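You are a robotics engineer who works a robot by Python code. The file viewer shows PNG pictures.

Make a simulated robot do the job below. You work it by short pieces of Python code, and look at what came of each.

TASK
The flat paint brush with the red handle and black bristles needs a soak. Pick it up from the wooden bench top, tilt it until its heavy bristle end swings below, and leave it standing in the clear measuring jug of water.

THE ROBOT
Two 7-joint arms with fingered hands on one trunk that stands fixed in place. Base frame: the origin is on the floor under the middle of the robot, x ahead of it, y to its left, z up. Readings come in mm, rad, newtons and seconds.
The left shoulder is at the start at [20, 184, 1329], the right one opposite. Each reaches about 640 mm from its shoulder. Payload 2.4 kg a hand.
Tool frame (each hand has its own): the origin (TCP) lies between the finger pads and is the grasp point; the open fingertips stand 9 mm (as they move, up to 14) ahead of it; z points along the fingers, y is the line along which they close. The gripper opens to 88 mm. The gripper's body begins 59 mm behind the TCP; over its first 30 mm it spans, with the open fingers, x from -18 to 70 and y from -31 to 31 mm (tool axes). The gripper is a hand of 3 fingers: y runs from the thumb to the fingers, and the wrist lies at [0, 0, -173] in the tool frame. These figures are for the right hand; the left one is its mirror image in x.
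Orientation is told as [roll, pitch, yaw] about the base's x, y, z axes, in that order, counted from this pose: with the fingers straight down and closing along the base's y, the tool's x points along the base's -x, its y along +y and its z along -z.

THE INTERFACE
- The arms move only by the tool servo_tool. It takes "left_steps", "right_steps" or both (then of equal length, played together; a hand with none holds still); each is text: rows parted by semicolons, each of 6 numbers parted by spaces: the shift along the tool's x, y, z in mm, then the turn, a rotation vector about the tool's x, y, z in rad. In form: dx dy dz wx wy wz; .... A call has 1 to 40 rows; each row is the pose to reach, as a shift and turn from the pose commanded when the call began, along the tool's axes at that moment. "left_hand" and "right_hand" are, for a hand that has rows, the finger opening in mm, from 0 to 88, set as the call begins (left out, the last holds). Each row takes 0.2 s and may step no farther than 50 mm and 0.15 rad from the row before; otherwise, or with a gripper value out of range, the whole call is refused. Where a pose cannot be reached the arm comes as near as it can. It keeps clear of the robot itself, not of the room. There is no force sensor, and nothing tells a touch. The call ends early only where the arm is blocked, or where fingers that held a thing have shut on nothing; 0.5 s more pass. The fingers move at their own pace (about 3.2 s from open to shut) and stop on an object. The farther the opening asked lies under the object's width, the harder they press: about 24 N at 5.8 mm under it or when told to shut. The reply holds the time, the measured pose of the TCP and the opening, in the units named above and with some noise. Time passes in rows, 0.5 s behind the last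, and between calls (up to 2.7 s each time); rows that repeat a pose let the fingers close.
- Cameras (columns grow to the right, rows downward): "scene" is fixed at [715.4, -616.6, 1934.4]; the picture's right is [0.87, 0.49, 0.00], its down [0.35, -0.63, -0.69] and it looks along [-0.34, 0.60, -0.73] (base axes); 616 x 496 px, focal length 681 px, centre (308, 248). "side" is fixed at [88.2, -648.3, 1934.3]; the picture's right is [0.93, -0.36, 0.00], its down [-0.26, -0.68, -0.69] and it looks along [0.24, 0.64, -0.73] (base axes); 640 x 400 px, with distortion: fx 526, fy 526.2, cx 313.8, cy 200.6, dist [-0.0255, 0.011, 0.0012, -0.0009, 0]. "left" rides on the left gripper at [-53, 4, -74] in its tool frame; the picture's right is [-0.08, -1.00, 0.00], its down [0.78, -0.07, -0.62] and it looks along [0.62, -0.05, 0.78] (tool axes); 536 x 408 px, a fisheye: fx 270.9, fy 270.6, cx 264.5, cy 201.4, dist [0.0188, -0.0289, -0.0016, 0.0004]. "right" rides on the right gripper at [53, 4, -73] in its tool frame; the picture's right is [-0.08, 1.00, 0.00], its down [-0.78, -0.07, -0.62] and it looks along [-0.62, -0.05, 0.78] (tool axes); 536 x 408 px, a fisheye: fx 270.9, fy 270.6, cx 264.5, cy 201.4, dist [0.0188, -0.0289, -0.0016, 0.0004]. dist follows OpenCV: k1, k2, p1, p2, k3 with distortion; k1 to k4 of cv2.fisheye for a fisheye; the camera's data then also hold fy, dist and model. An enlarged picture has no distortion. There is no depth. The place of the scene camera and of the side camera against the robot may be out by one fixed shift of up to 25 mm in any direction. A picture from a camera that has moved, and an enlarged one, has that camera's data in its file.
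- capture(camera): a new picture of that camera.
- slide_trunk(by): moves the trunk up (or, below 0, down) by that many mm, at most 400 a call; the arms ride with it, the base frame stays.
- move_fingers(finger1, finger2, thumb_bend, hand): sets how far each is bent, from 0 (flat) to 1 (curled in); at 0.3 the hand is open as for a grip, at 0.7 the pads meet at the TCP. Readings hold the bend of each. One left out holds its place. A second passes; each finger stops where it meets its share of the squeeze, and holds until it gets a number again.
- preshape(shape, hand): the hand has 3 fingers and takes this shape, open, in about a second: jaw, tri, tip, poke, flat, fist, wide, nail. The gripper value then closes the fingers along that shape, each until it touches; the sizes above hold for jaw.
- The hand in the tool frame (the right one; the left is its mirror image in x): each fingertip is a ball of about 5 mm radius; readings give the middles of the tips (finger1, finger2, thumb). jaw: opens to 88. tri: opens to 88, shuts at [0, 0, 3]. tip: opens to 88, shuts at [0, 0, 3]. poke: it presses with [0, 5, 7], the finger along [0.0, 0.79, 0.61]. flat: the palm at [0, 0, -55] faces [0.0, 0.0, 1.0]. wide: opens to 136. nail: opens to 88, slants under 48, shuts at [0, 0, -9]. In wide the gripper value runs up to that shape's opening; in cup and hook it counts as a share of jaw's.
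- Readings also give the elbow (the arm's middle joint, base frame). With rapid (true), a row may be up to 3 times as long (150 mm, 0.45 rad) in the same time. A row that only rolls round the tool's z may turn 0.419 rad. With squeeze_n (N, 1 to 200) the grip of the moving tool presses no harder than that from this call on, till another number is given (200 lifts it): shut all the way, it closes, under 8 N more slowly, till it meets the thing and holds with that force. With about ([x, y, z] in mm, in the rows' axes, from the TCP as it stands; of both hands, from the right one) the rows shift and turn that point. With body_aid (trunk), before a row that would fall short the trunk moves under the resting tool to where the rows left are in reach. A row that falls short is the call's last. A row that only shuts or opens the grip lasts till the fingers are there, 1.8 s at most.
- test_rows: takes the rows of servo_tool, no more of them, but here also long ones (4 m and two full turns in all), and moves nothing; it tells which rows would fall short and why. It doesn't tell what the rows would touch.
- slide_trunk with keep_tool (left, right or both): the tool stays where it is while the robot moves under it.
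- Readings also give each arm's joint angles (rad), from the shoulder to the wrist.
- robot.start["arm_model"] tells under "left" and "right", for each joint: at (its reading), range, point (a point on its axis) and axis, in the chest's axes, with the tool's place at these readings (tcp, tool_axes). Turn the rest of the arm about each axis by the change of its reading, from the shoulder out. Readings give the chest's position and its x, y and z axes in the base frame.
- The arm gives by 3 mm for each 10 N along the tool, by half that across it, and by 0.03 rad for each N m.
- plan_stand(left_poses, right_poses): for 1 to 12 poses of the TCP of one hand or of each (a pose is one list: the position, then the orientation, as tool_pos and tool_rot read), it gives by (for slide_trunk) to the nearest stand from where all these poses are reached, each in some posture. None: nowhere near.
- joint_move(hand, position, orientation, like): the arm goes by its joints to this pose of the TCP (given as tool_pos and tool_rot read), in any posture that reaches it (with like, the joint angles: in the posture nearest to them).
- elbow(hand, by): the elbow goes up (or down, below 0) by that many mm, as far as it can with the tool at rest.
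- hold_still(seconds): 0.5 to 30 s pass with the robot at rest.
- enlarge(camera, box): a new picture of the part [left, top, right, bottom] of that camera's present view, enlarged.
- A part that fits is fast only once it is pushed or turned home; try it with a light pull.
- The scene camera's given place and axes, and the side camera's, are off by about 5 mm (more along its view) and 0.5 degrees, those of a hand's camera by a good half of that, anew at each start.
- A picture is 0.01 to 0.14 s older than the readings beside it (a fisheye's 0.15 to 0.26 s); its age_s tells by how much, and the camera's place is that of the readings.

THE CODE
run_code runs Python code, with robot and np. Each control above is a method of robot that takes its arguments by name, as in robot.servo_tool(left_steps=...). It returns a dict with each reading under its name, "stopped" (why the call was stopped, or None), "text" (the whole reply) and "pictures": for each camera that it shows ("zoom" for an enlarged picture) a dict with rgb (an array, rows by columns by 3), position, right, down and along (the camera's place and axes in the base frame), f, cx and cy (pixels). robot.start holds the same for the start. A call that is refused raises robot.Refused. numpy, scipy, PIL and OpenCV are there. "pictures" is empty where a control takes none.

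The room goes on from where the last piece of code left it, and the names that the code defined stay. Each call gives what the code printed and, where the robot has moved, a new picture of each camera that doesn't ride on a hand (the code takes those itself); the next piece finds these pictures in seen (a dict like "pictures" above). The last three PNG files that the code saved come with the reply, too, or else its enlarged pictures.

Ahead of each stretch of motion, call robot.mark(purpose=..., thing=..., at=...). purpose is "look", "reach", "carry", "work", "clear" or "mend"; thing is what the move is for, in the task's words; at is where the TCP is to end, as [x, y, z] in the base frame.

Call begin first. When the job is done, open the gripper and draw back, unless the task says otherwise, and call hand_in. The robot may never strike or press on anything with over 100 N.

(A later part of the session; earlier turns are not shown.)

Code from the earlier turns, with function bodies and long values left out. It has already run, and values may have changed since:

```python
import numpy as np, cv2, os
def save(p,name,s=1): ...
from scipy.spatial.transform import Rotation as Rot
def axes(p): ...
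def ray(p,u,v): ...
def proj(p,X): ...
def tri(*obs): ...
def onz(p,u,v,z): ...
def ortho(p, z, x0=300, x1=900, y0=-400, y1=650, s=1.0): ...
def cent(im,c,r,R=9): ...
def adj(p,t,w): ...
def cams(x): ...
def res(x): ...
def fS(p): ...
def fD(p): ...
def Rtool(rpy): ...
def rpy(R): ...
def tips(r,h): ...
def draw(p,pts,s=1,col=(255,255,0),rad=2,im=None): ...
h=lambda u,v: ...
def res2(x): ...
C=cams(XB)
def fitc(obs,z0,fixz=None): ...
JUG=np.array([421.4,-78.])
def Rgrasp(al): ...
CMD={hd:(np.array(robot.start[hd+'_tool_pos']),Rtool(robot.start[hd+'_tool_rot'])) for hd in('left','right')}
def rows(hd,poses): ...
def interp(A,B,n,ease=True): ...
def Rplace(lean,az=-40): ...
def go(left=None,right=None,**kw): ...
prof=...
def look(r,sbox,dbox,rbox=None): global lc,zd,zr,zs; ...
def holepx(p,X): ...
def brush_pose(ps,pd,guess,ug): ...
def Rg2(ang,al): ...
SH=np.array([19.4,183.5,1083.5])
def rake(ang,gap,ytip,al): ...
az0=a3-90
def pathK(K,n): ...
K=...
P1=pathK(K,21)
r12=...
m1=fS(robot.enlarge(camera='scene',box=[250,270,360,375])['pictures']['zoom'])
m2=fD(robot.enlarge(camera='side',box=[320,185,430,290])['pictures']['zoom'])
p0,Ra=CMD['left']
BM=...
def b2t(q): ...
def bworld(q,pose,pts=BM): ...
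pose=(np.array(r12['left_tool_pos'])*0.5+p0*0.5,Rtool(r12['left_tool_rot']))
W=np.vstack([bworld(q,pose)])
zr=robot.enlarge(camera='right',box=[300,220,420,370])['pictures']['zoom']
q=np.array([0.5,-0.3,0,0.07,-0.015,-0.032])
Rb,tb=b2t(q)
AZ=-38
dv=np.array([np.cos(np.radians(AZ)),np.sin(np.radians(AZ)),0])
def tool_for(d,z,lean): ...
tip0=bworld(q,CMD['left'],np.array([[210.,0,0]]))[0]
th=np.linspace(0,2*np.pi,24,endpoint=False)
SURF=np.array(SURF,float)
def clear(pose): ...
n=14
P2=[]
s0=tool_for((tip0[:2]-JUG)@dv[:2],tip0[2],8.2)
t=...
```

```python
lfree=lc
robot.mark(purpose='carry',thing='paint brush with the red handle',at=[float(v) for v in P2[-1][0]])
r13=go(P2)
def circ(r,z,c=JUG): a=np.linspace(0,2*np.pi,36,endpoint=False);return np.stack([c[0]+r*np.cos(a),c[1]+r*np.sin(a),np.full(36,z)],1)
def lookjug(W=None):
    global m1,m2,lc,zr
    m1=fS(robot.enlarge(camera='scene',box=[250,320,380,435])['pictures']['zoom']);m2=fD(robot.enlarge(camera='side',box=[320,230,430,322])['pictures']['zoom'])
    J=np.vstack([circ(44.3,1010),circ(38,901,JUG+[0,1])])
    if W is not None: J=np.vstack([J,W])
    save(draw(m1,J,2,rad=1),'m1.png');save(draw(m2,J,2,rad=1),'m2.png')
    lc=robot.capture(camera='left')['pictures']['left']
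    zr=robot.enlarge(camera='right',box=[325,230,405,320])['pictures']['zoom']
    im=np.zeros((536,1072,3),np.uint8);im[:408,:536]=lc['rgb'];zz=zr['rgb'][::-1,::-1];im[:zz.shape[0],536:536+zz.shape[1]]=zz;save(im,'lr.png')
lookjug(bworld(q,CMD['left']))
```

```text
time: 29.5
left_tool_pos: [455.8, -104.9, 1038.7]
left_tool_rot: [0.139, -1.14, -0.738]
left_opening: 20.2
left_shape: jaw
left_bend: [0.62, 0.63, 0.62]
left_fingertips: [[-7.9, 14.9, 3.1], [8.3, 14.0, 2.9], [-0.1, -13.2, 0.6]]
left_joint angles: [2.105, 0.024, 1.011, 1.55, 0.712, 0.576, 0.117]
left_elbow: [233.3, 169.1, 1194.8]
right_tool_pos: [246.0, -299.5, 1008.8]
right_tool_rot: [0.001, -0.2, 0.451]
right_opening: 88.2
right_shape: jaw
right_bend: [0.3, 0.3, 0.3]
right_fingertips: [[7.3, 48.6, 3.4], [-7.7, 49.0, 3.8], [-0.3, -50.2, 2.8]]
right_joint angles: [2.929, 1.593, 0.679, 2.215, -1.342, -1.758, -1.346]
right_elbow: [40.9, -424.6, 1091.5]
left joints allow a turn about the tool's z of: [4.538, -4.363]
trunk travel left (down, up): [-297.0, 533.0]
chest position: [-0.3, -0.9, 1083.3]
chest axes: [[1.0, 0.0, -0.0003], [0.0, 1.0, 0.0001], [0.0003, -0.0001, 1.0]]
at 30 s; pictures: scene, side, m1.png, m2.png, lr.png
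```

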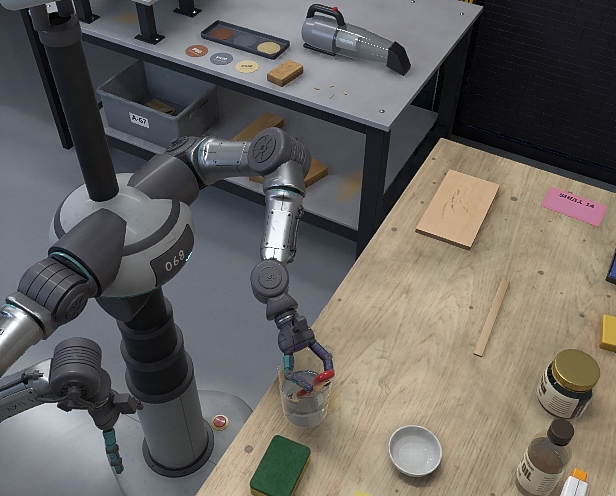

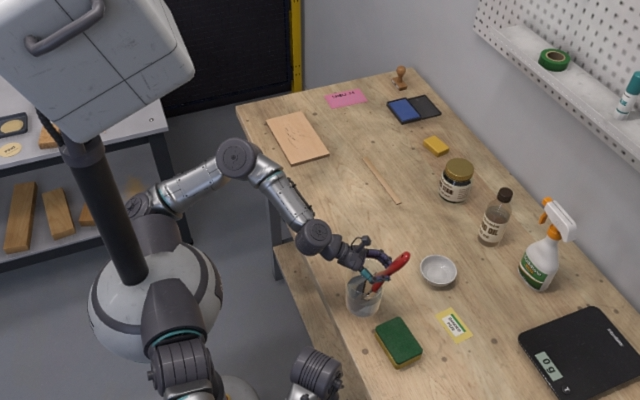

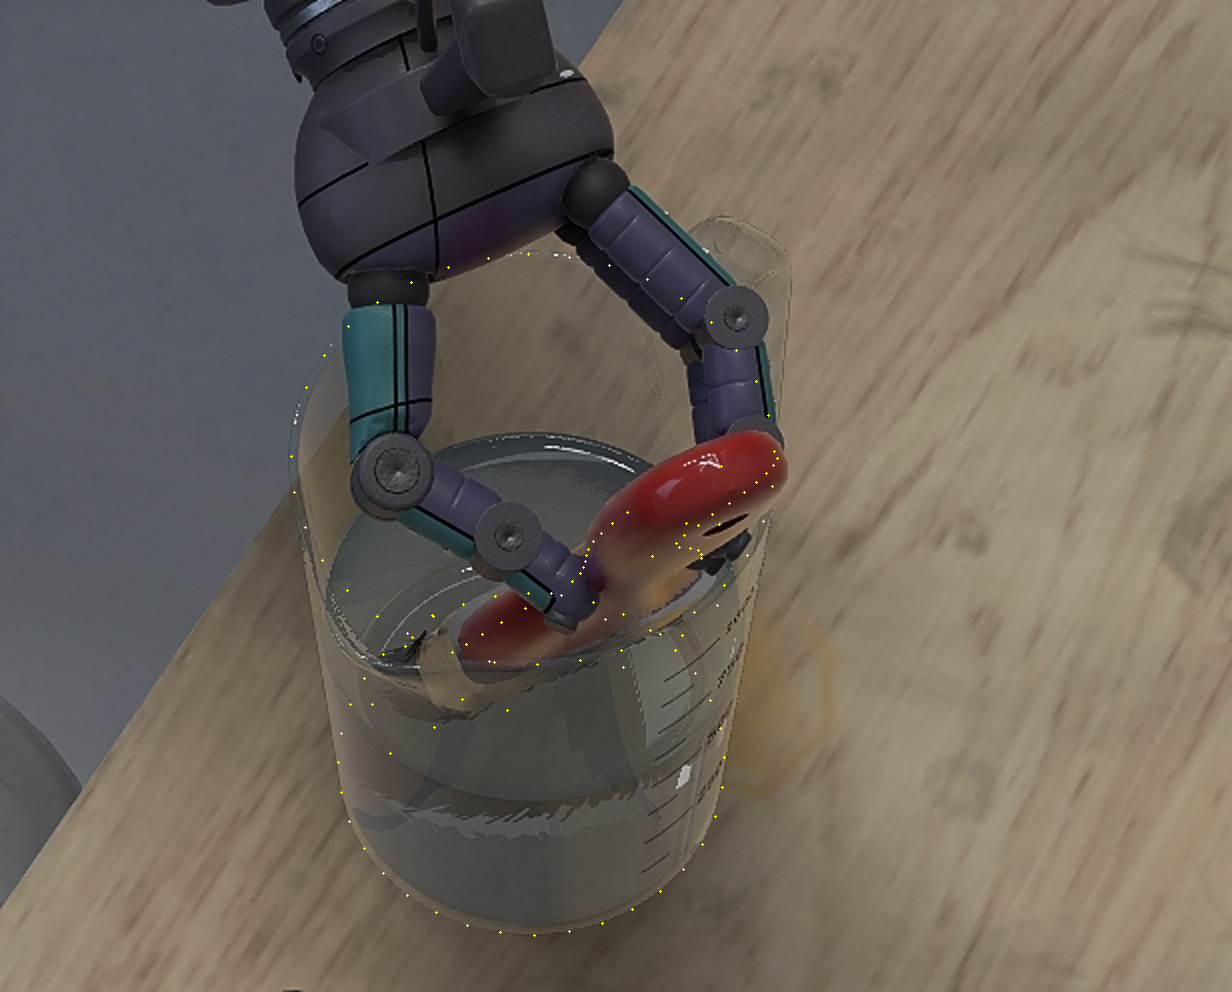

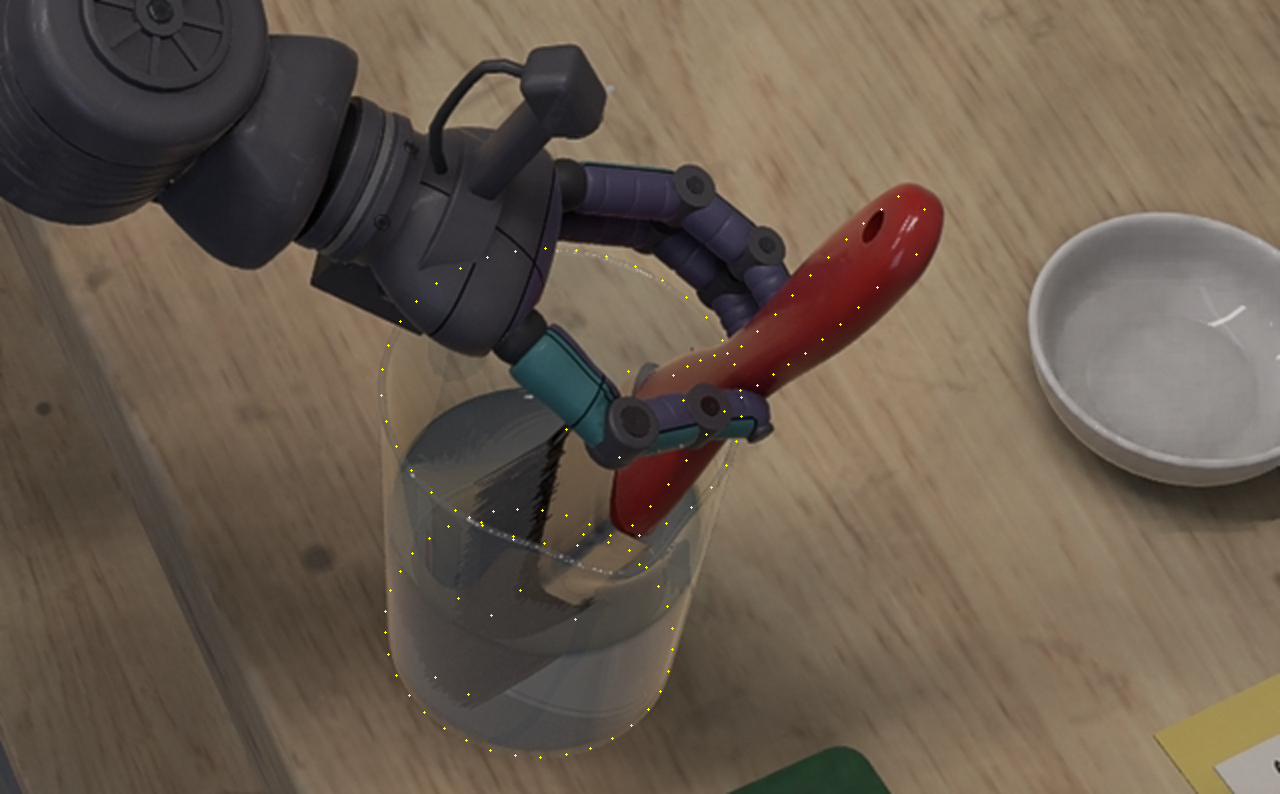

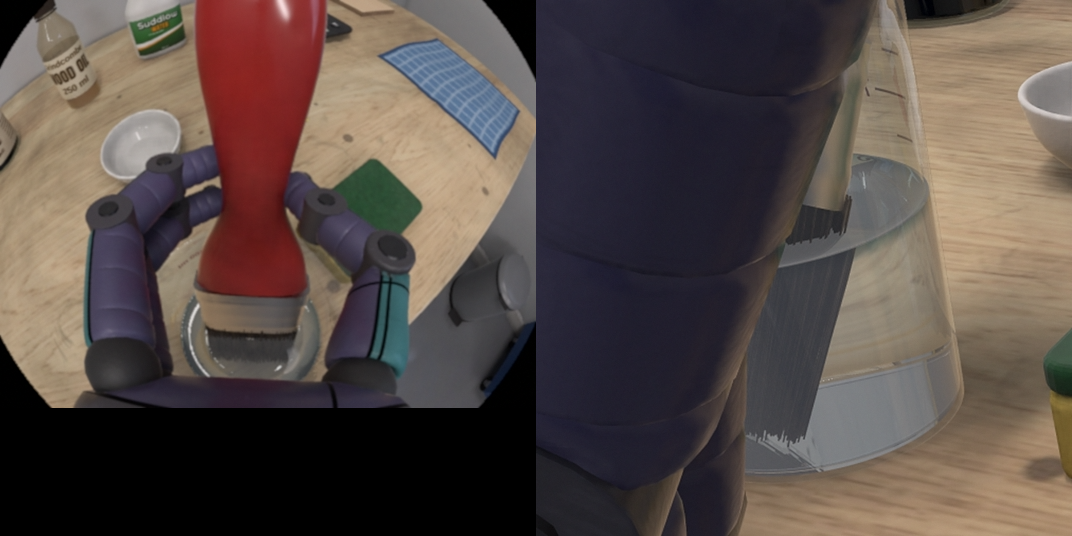

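```python
p0,Ra=CMD['left'];pend=p0-95*Ra[:,2]+[0,10,55]
robot.mark(purpose='clear',thing='paint brush with the red handle',at=[float(v) for v in pend])
r14=go([(p0,Ra)],left_hand=52)
lookjug(bworld(q,CMD['left']))
```

```text
time: 31.1
left_tool_pos: [455.6, -104.9, 1038.8]
left_tool_rot: [0.139, -1.14, -0.738]
left_opening: 50.9
left_shape: jaw
left_bend: [0.47, 0.47, 0.47]
left_fingertips: [[-8.4, 30.7, 2.7], [8.8, 31.3, 3.4], [-0.7, -31.7, 3.4]]
left_joint angles: [2.105, 0.026, 1.011, 1.55, 0.712, 0.576, 0.117]
left_elbow: [233.3, 169.1, 1194.8]
right_tool_pos: [246.0, -299.5, 1008.8]
right_tool_rot: [0.003, -0.2, 0.451]
right_opening: 88.2
right_shape: jaw
right_bend: [0.3, 0.3, 0.3]
right_fingertips: [[7.3, 48.6, 3.4], [-7.7, 49.0, 3.8], [-0.3, -50.2, 2.8]]
right_joint angles: [2.929, 1.593, 0.679, 2.215, -1.342, -1.758, -1.346]
right_elbow: [40.9, -424.6, 1091.5]
left joints allow a turn about the tool's z of: [4.538, -4.363]
trunk travel left (down, up): [-297.0, 533.0]
chest position: [-0.4, -1.0, 1083.3]
chest axes: [[1.0, 0.0, -0.0002], [0.0, 1.0, 0.0002], [0.0002, -0.0002, 1.0]]
at 31 s; pictures: scene, side, m1.png, m2.png, lr.png
```

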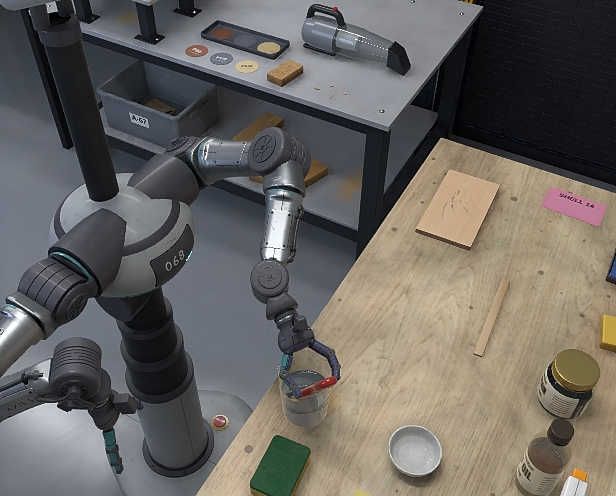

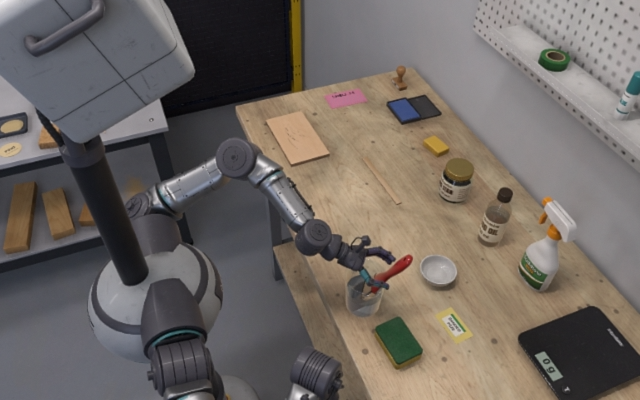

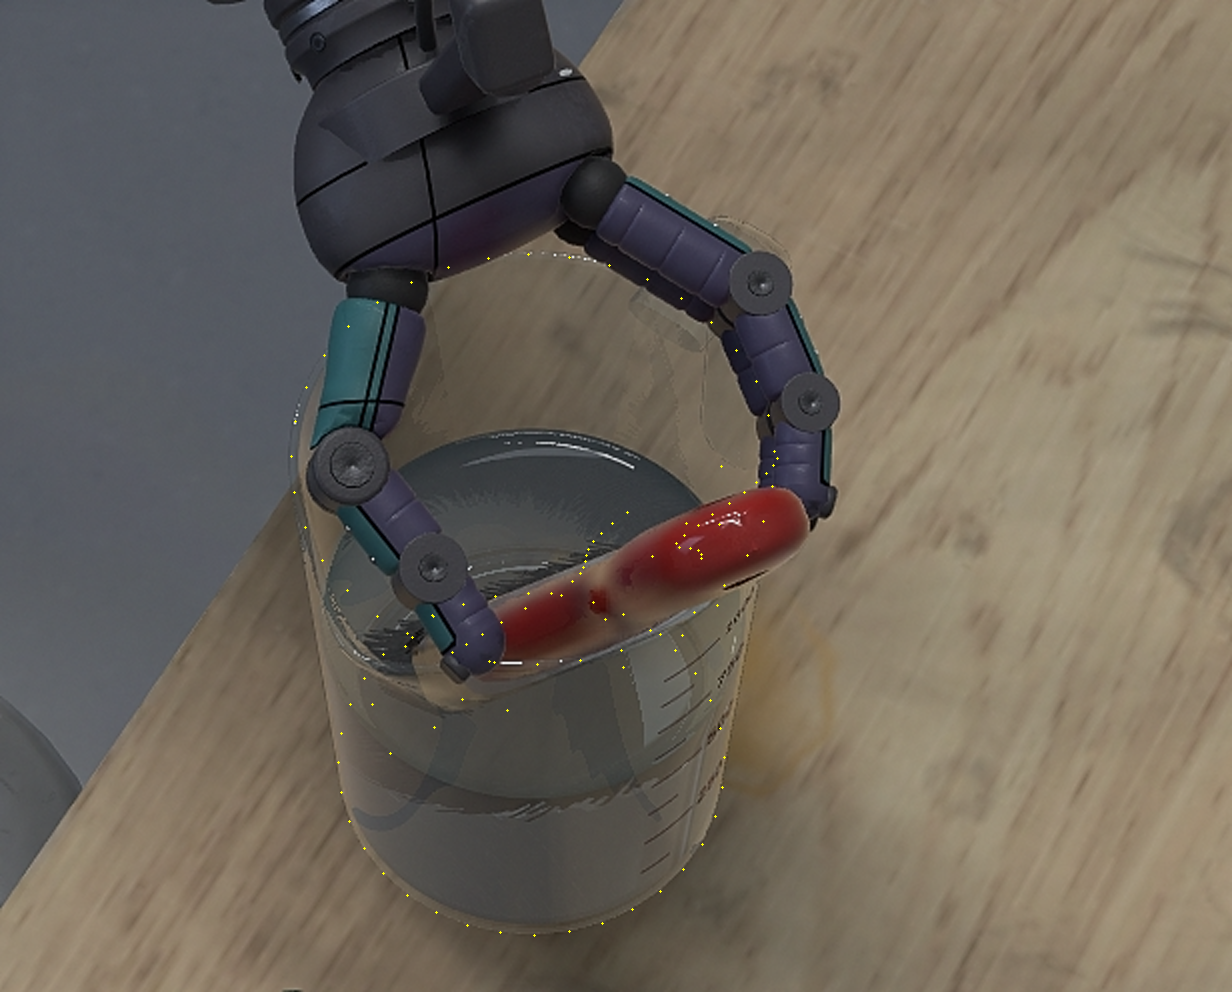

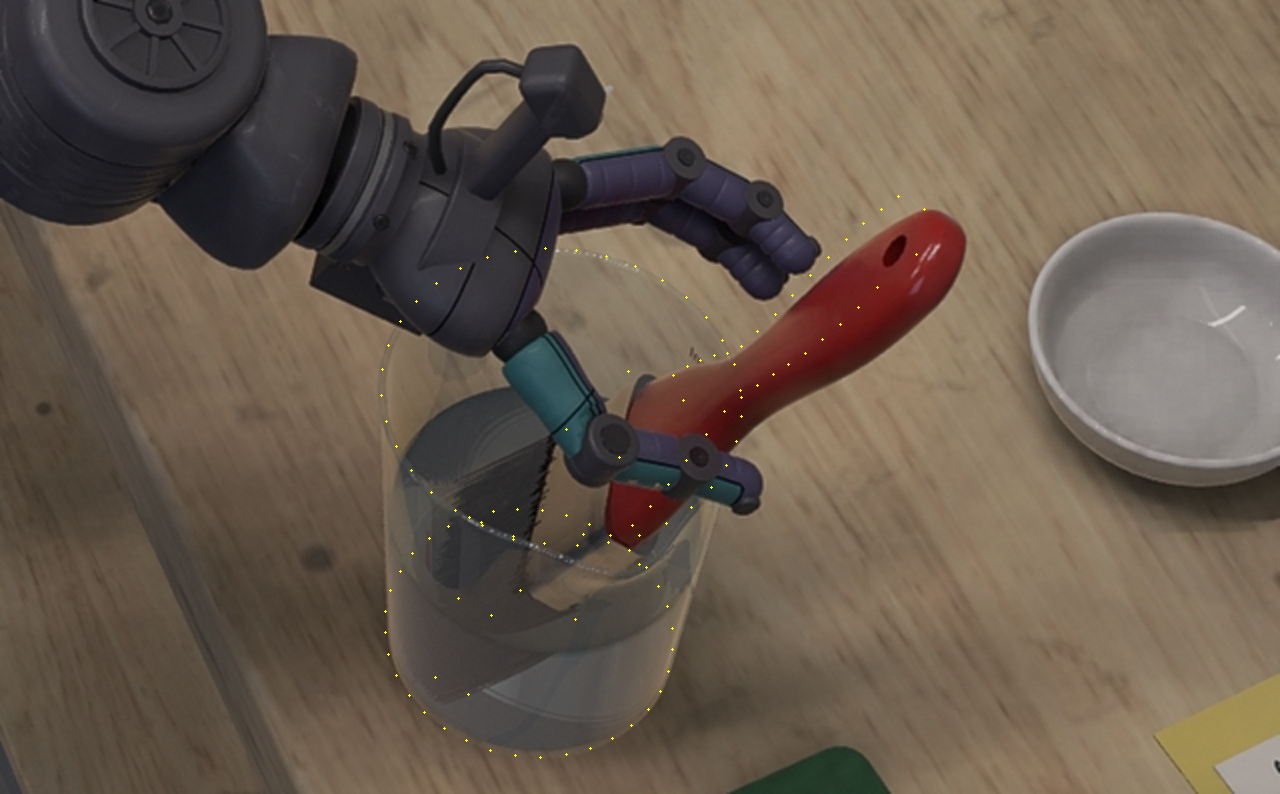

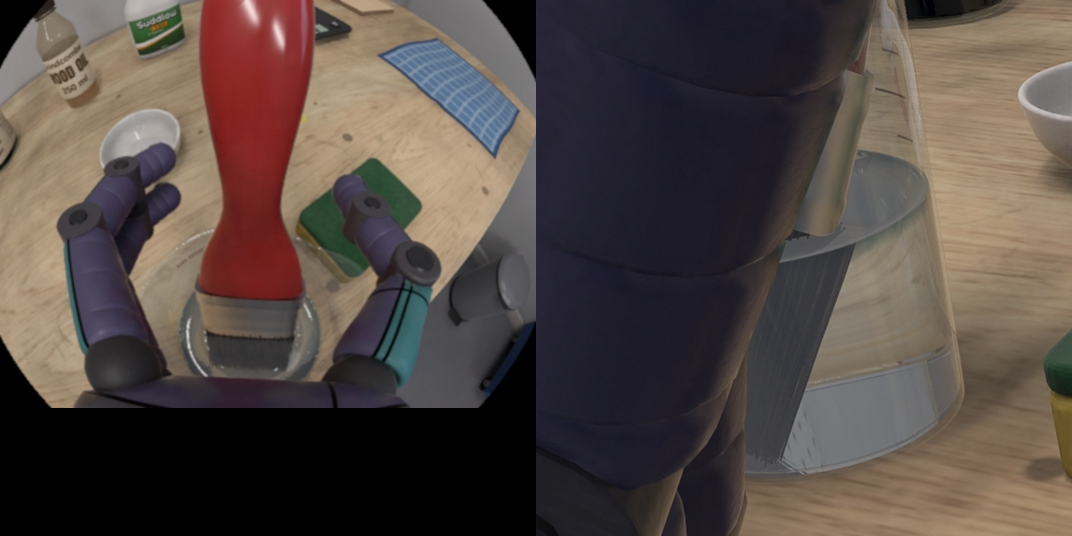

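```python
m2a=m2
pend=p0-100*Ra[:,2]+[10,25,60]
P3=interp(CMD['left'],(pend,Ra),8)
t=robot.test_rows(left_steps=rows('left',P3))['text'];print(t)
if t.startswith('every'):
    robot.mark(purpose='clear',thing='paint brush with the red handle',at=[float(v) for v in pend])
    r15=go(P3,left_hand=88)
    lookjug()
```

```text
every row is in reach
left fingertips at the last pose, as now bent (base frame): [[411.0, -7.0, 1149.0], [406.0, -3.0, 1134.0], [373.0, -56.0, 1138.0]]
time: 33.1
left_tool_pos: [389.0, -28.6, 1140.5]
left_tool_rot: [0.14, -1.141, -0.737]
left_opening: 87.8
left_shape: jaw
left_bend: [0.3, 0.3, 0.23]
left_fingertips: [[-9.3, 48.4, 5.3], [8.3, 48.5, 4.0], [0.4, -50.1, 2.7]]
left_joint angles: [2.592, 0.349, 0.972, 1.972, 1.089, 0.517, -0.054]
left_elbow: [154.4, 245.7, 1275.9]
right_tool_pos: [245.8, -299.4, 1008.9]
right_tool_rot: [0.001, -0.2, 0.451]
right_opening: 88.2
right_shape: jaw
right_bend: [0.3, 0.3, 0.3]
right_fingertips: [[7.3, 48.6, 3.4], [-7.7, 49.0, 3.8], [-0.3, -50.2, 2.8]]
right_joint angles: [2.929, 1.593, 0.679, 2.215, -1.342, -1.758, -1.346]
right_elbow: [40.9, -424.6, 1091.5]
left joints allow a turn about the tool's z of: [4.712, -4.014]
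trunk travel left (down, up): [-297.0, 533.0]
chest position: [-0.6, -0.8, 1083.3]
chest axes: [[1.0, 0.0, 0.0], [0.0, 1.0, 0.0], [0.0, 0.0, 1.0]]
at 33 s; pictures: scene, side, m1.png, m2.png, lr.png
```

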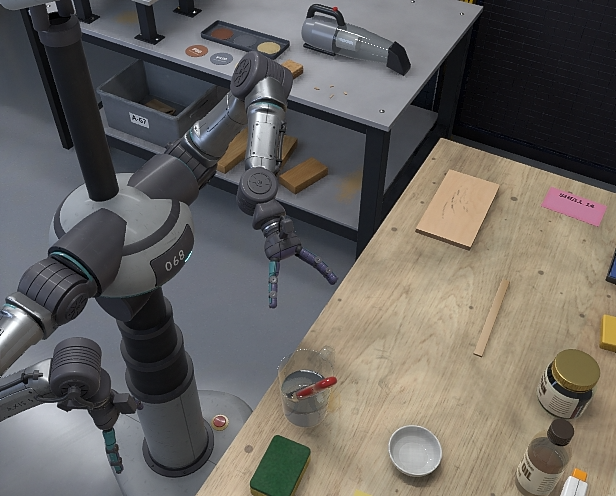

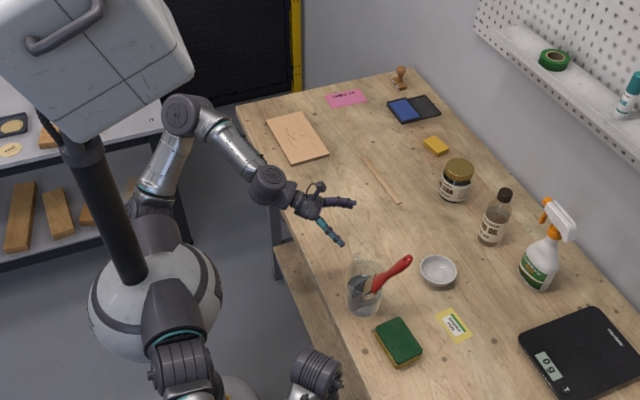

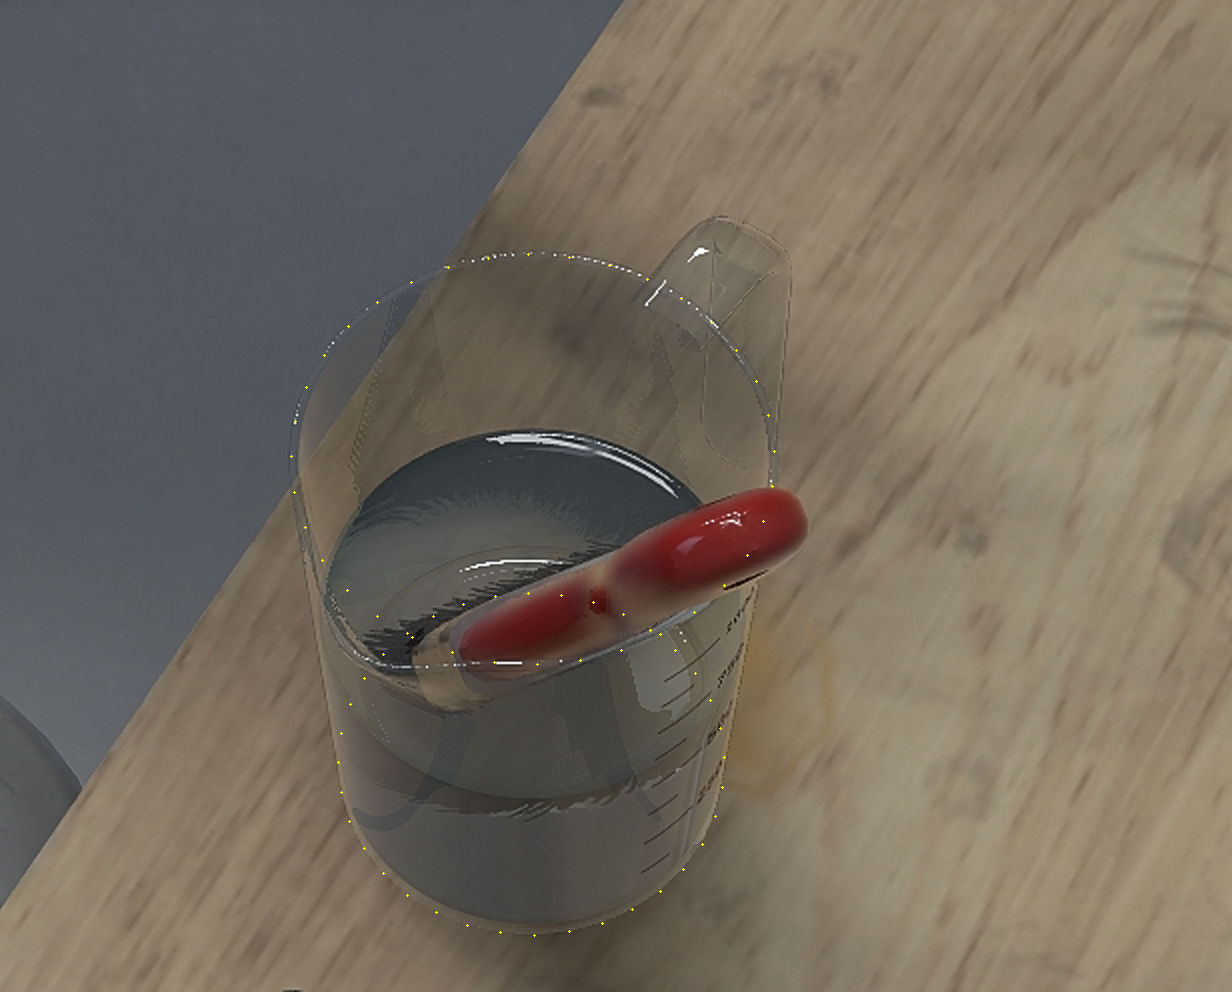

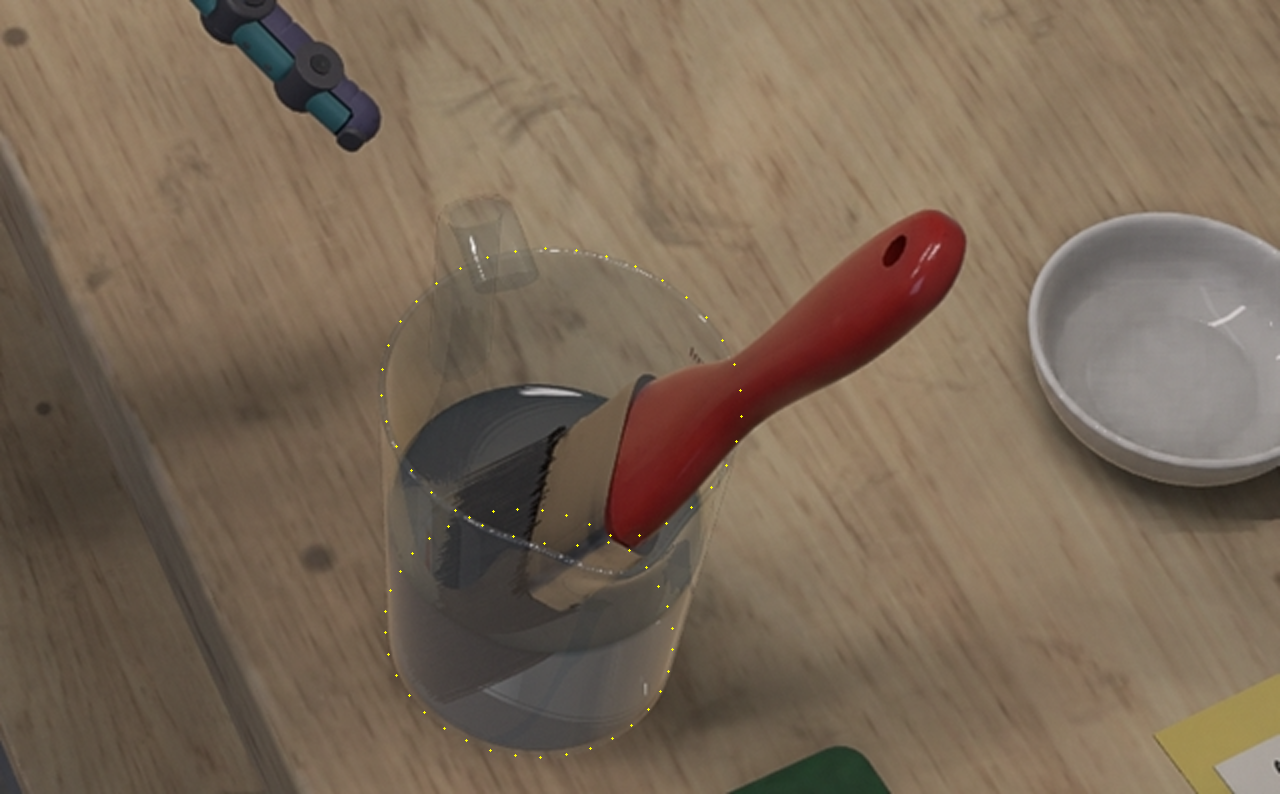

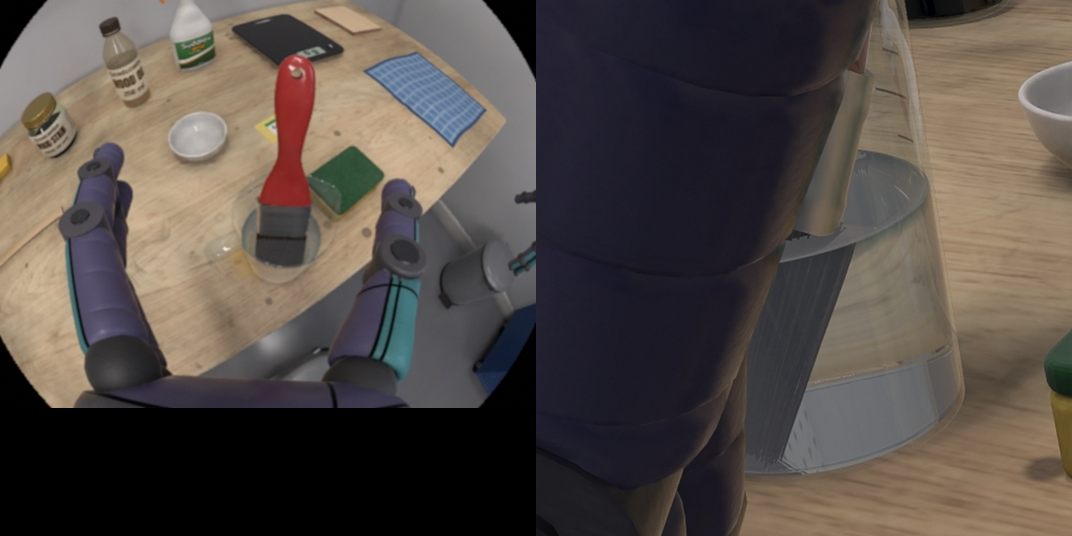

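Request:
hand_in()

```text
Handed in.
```

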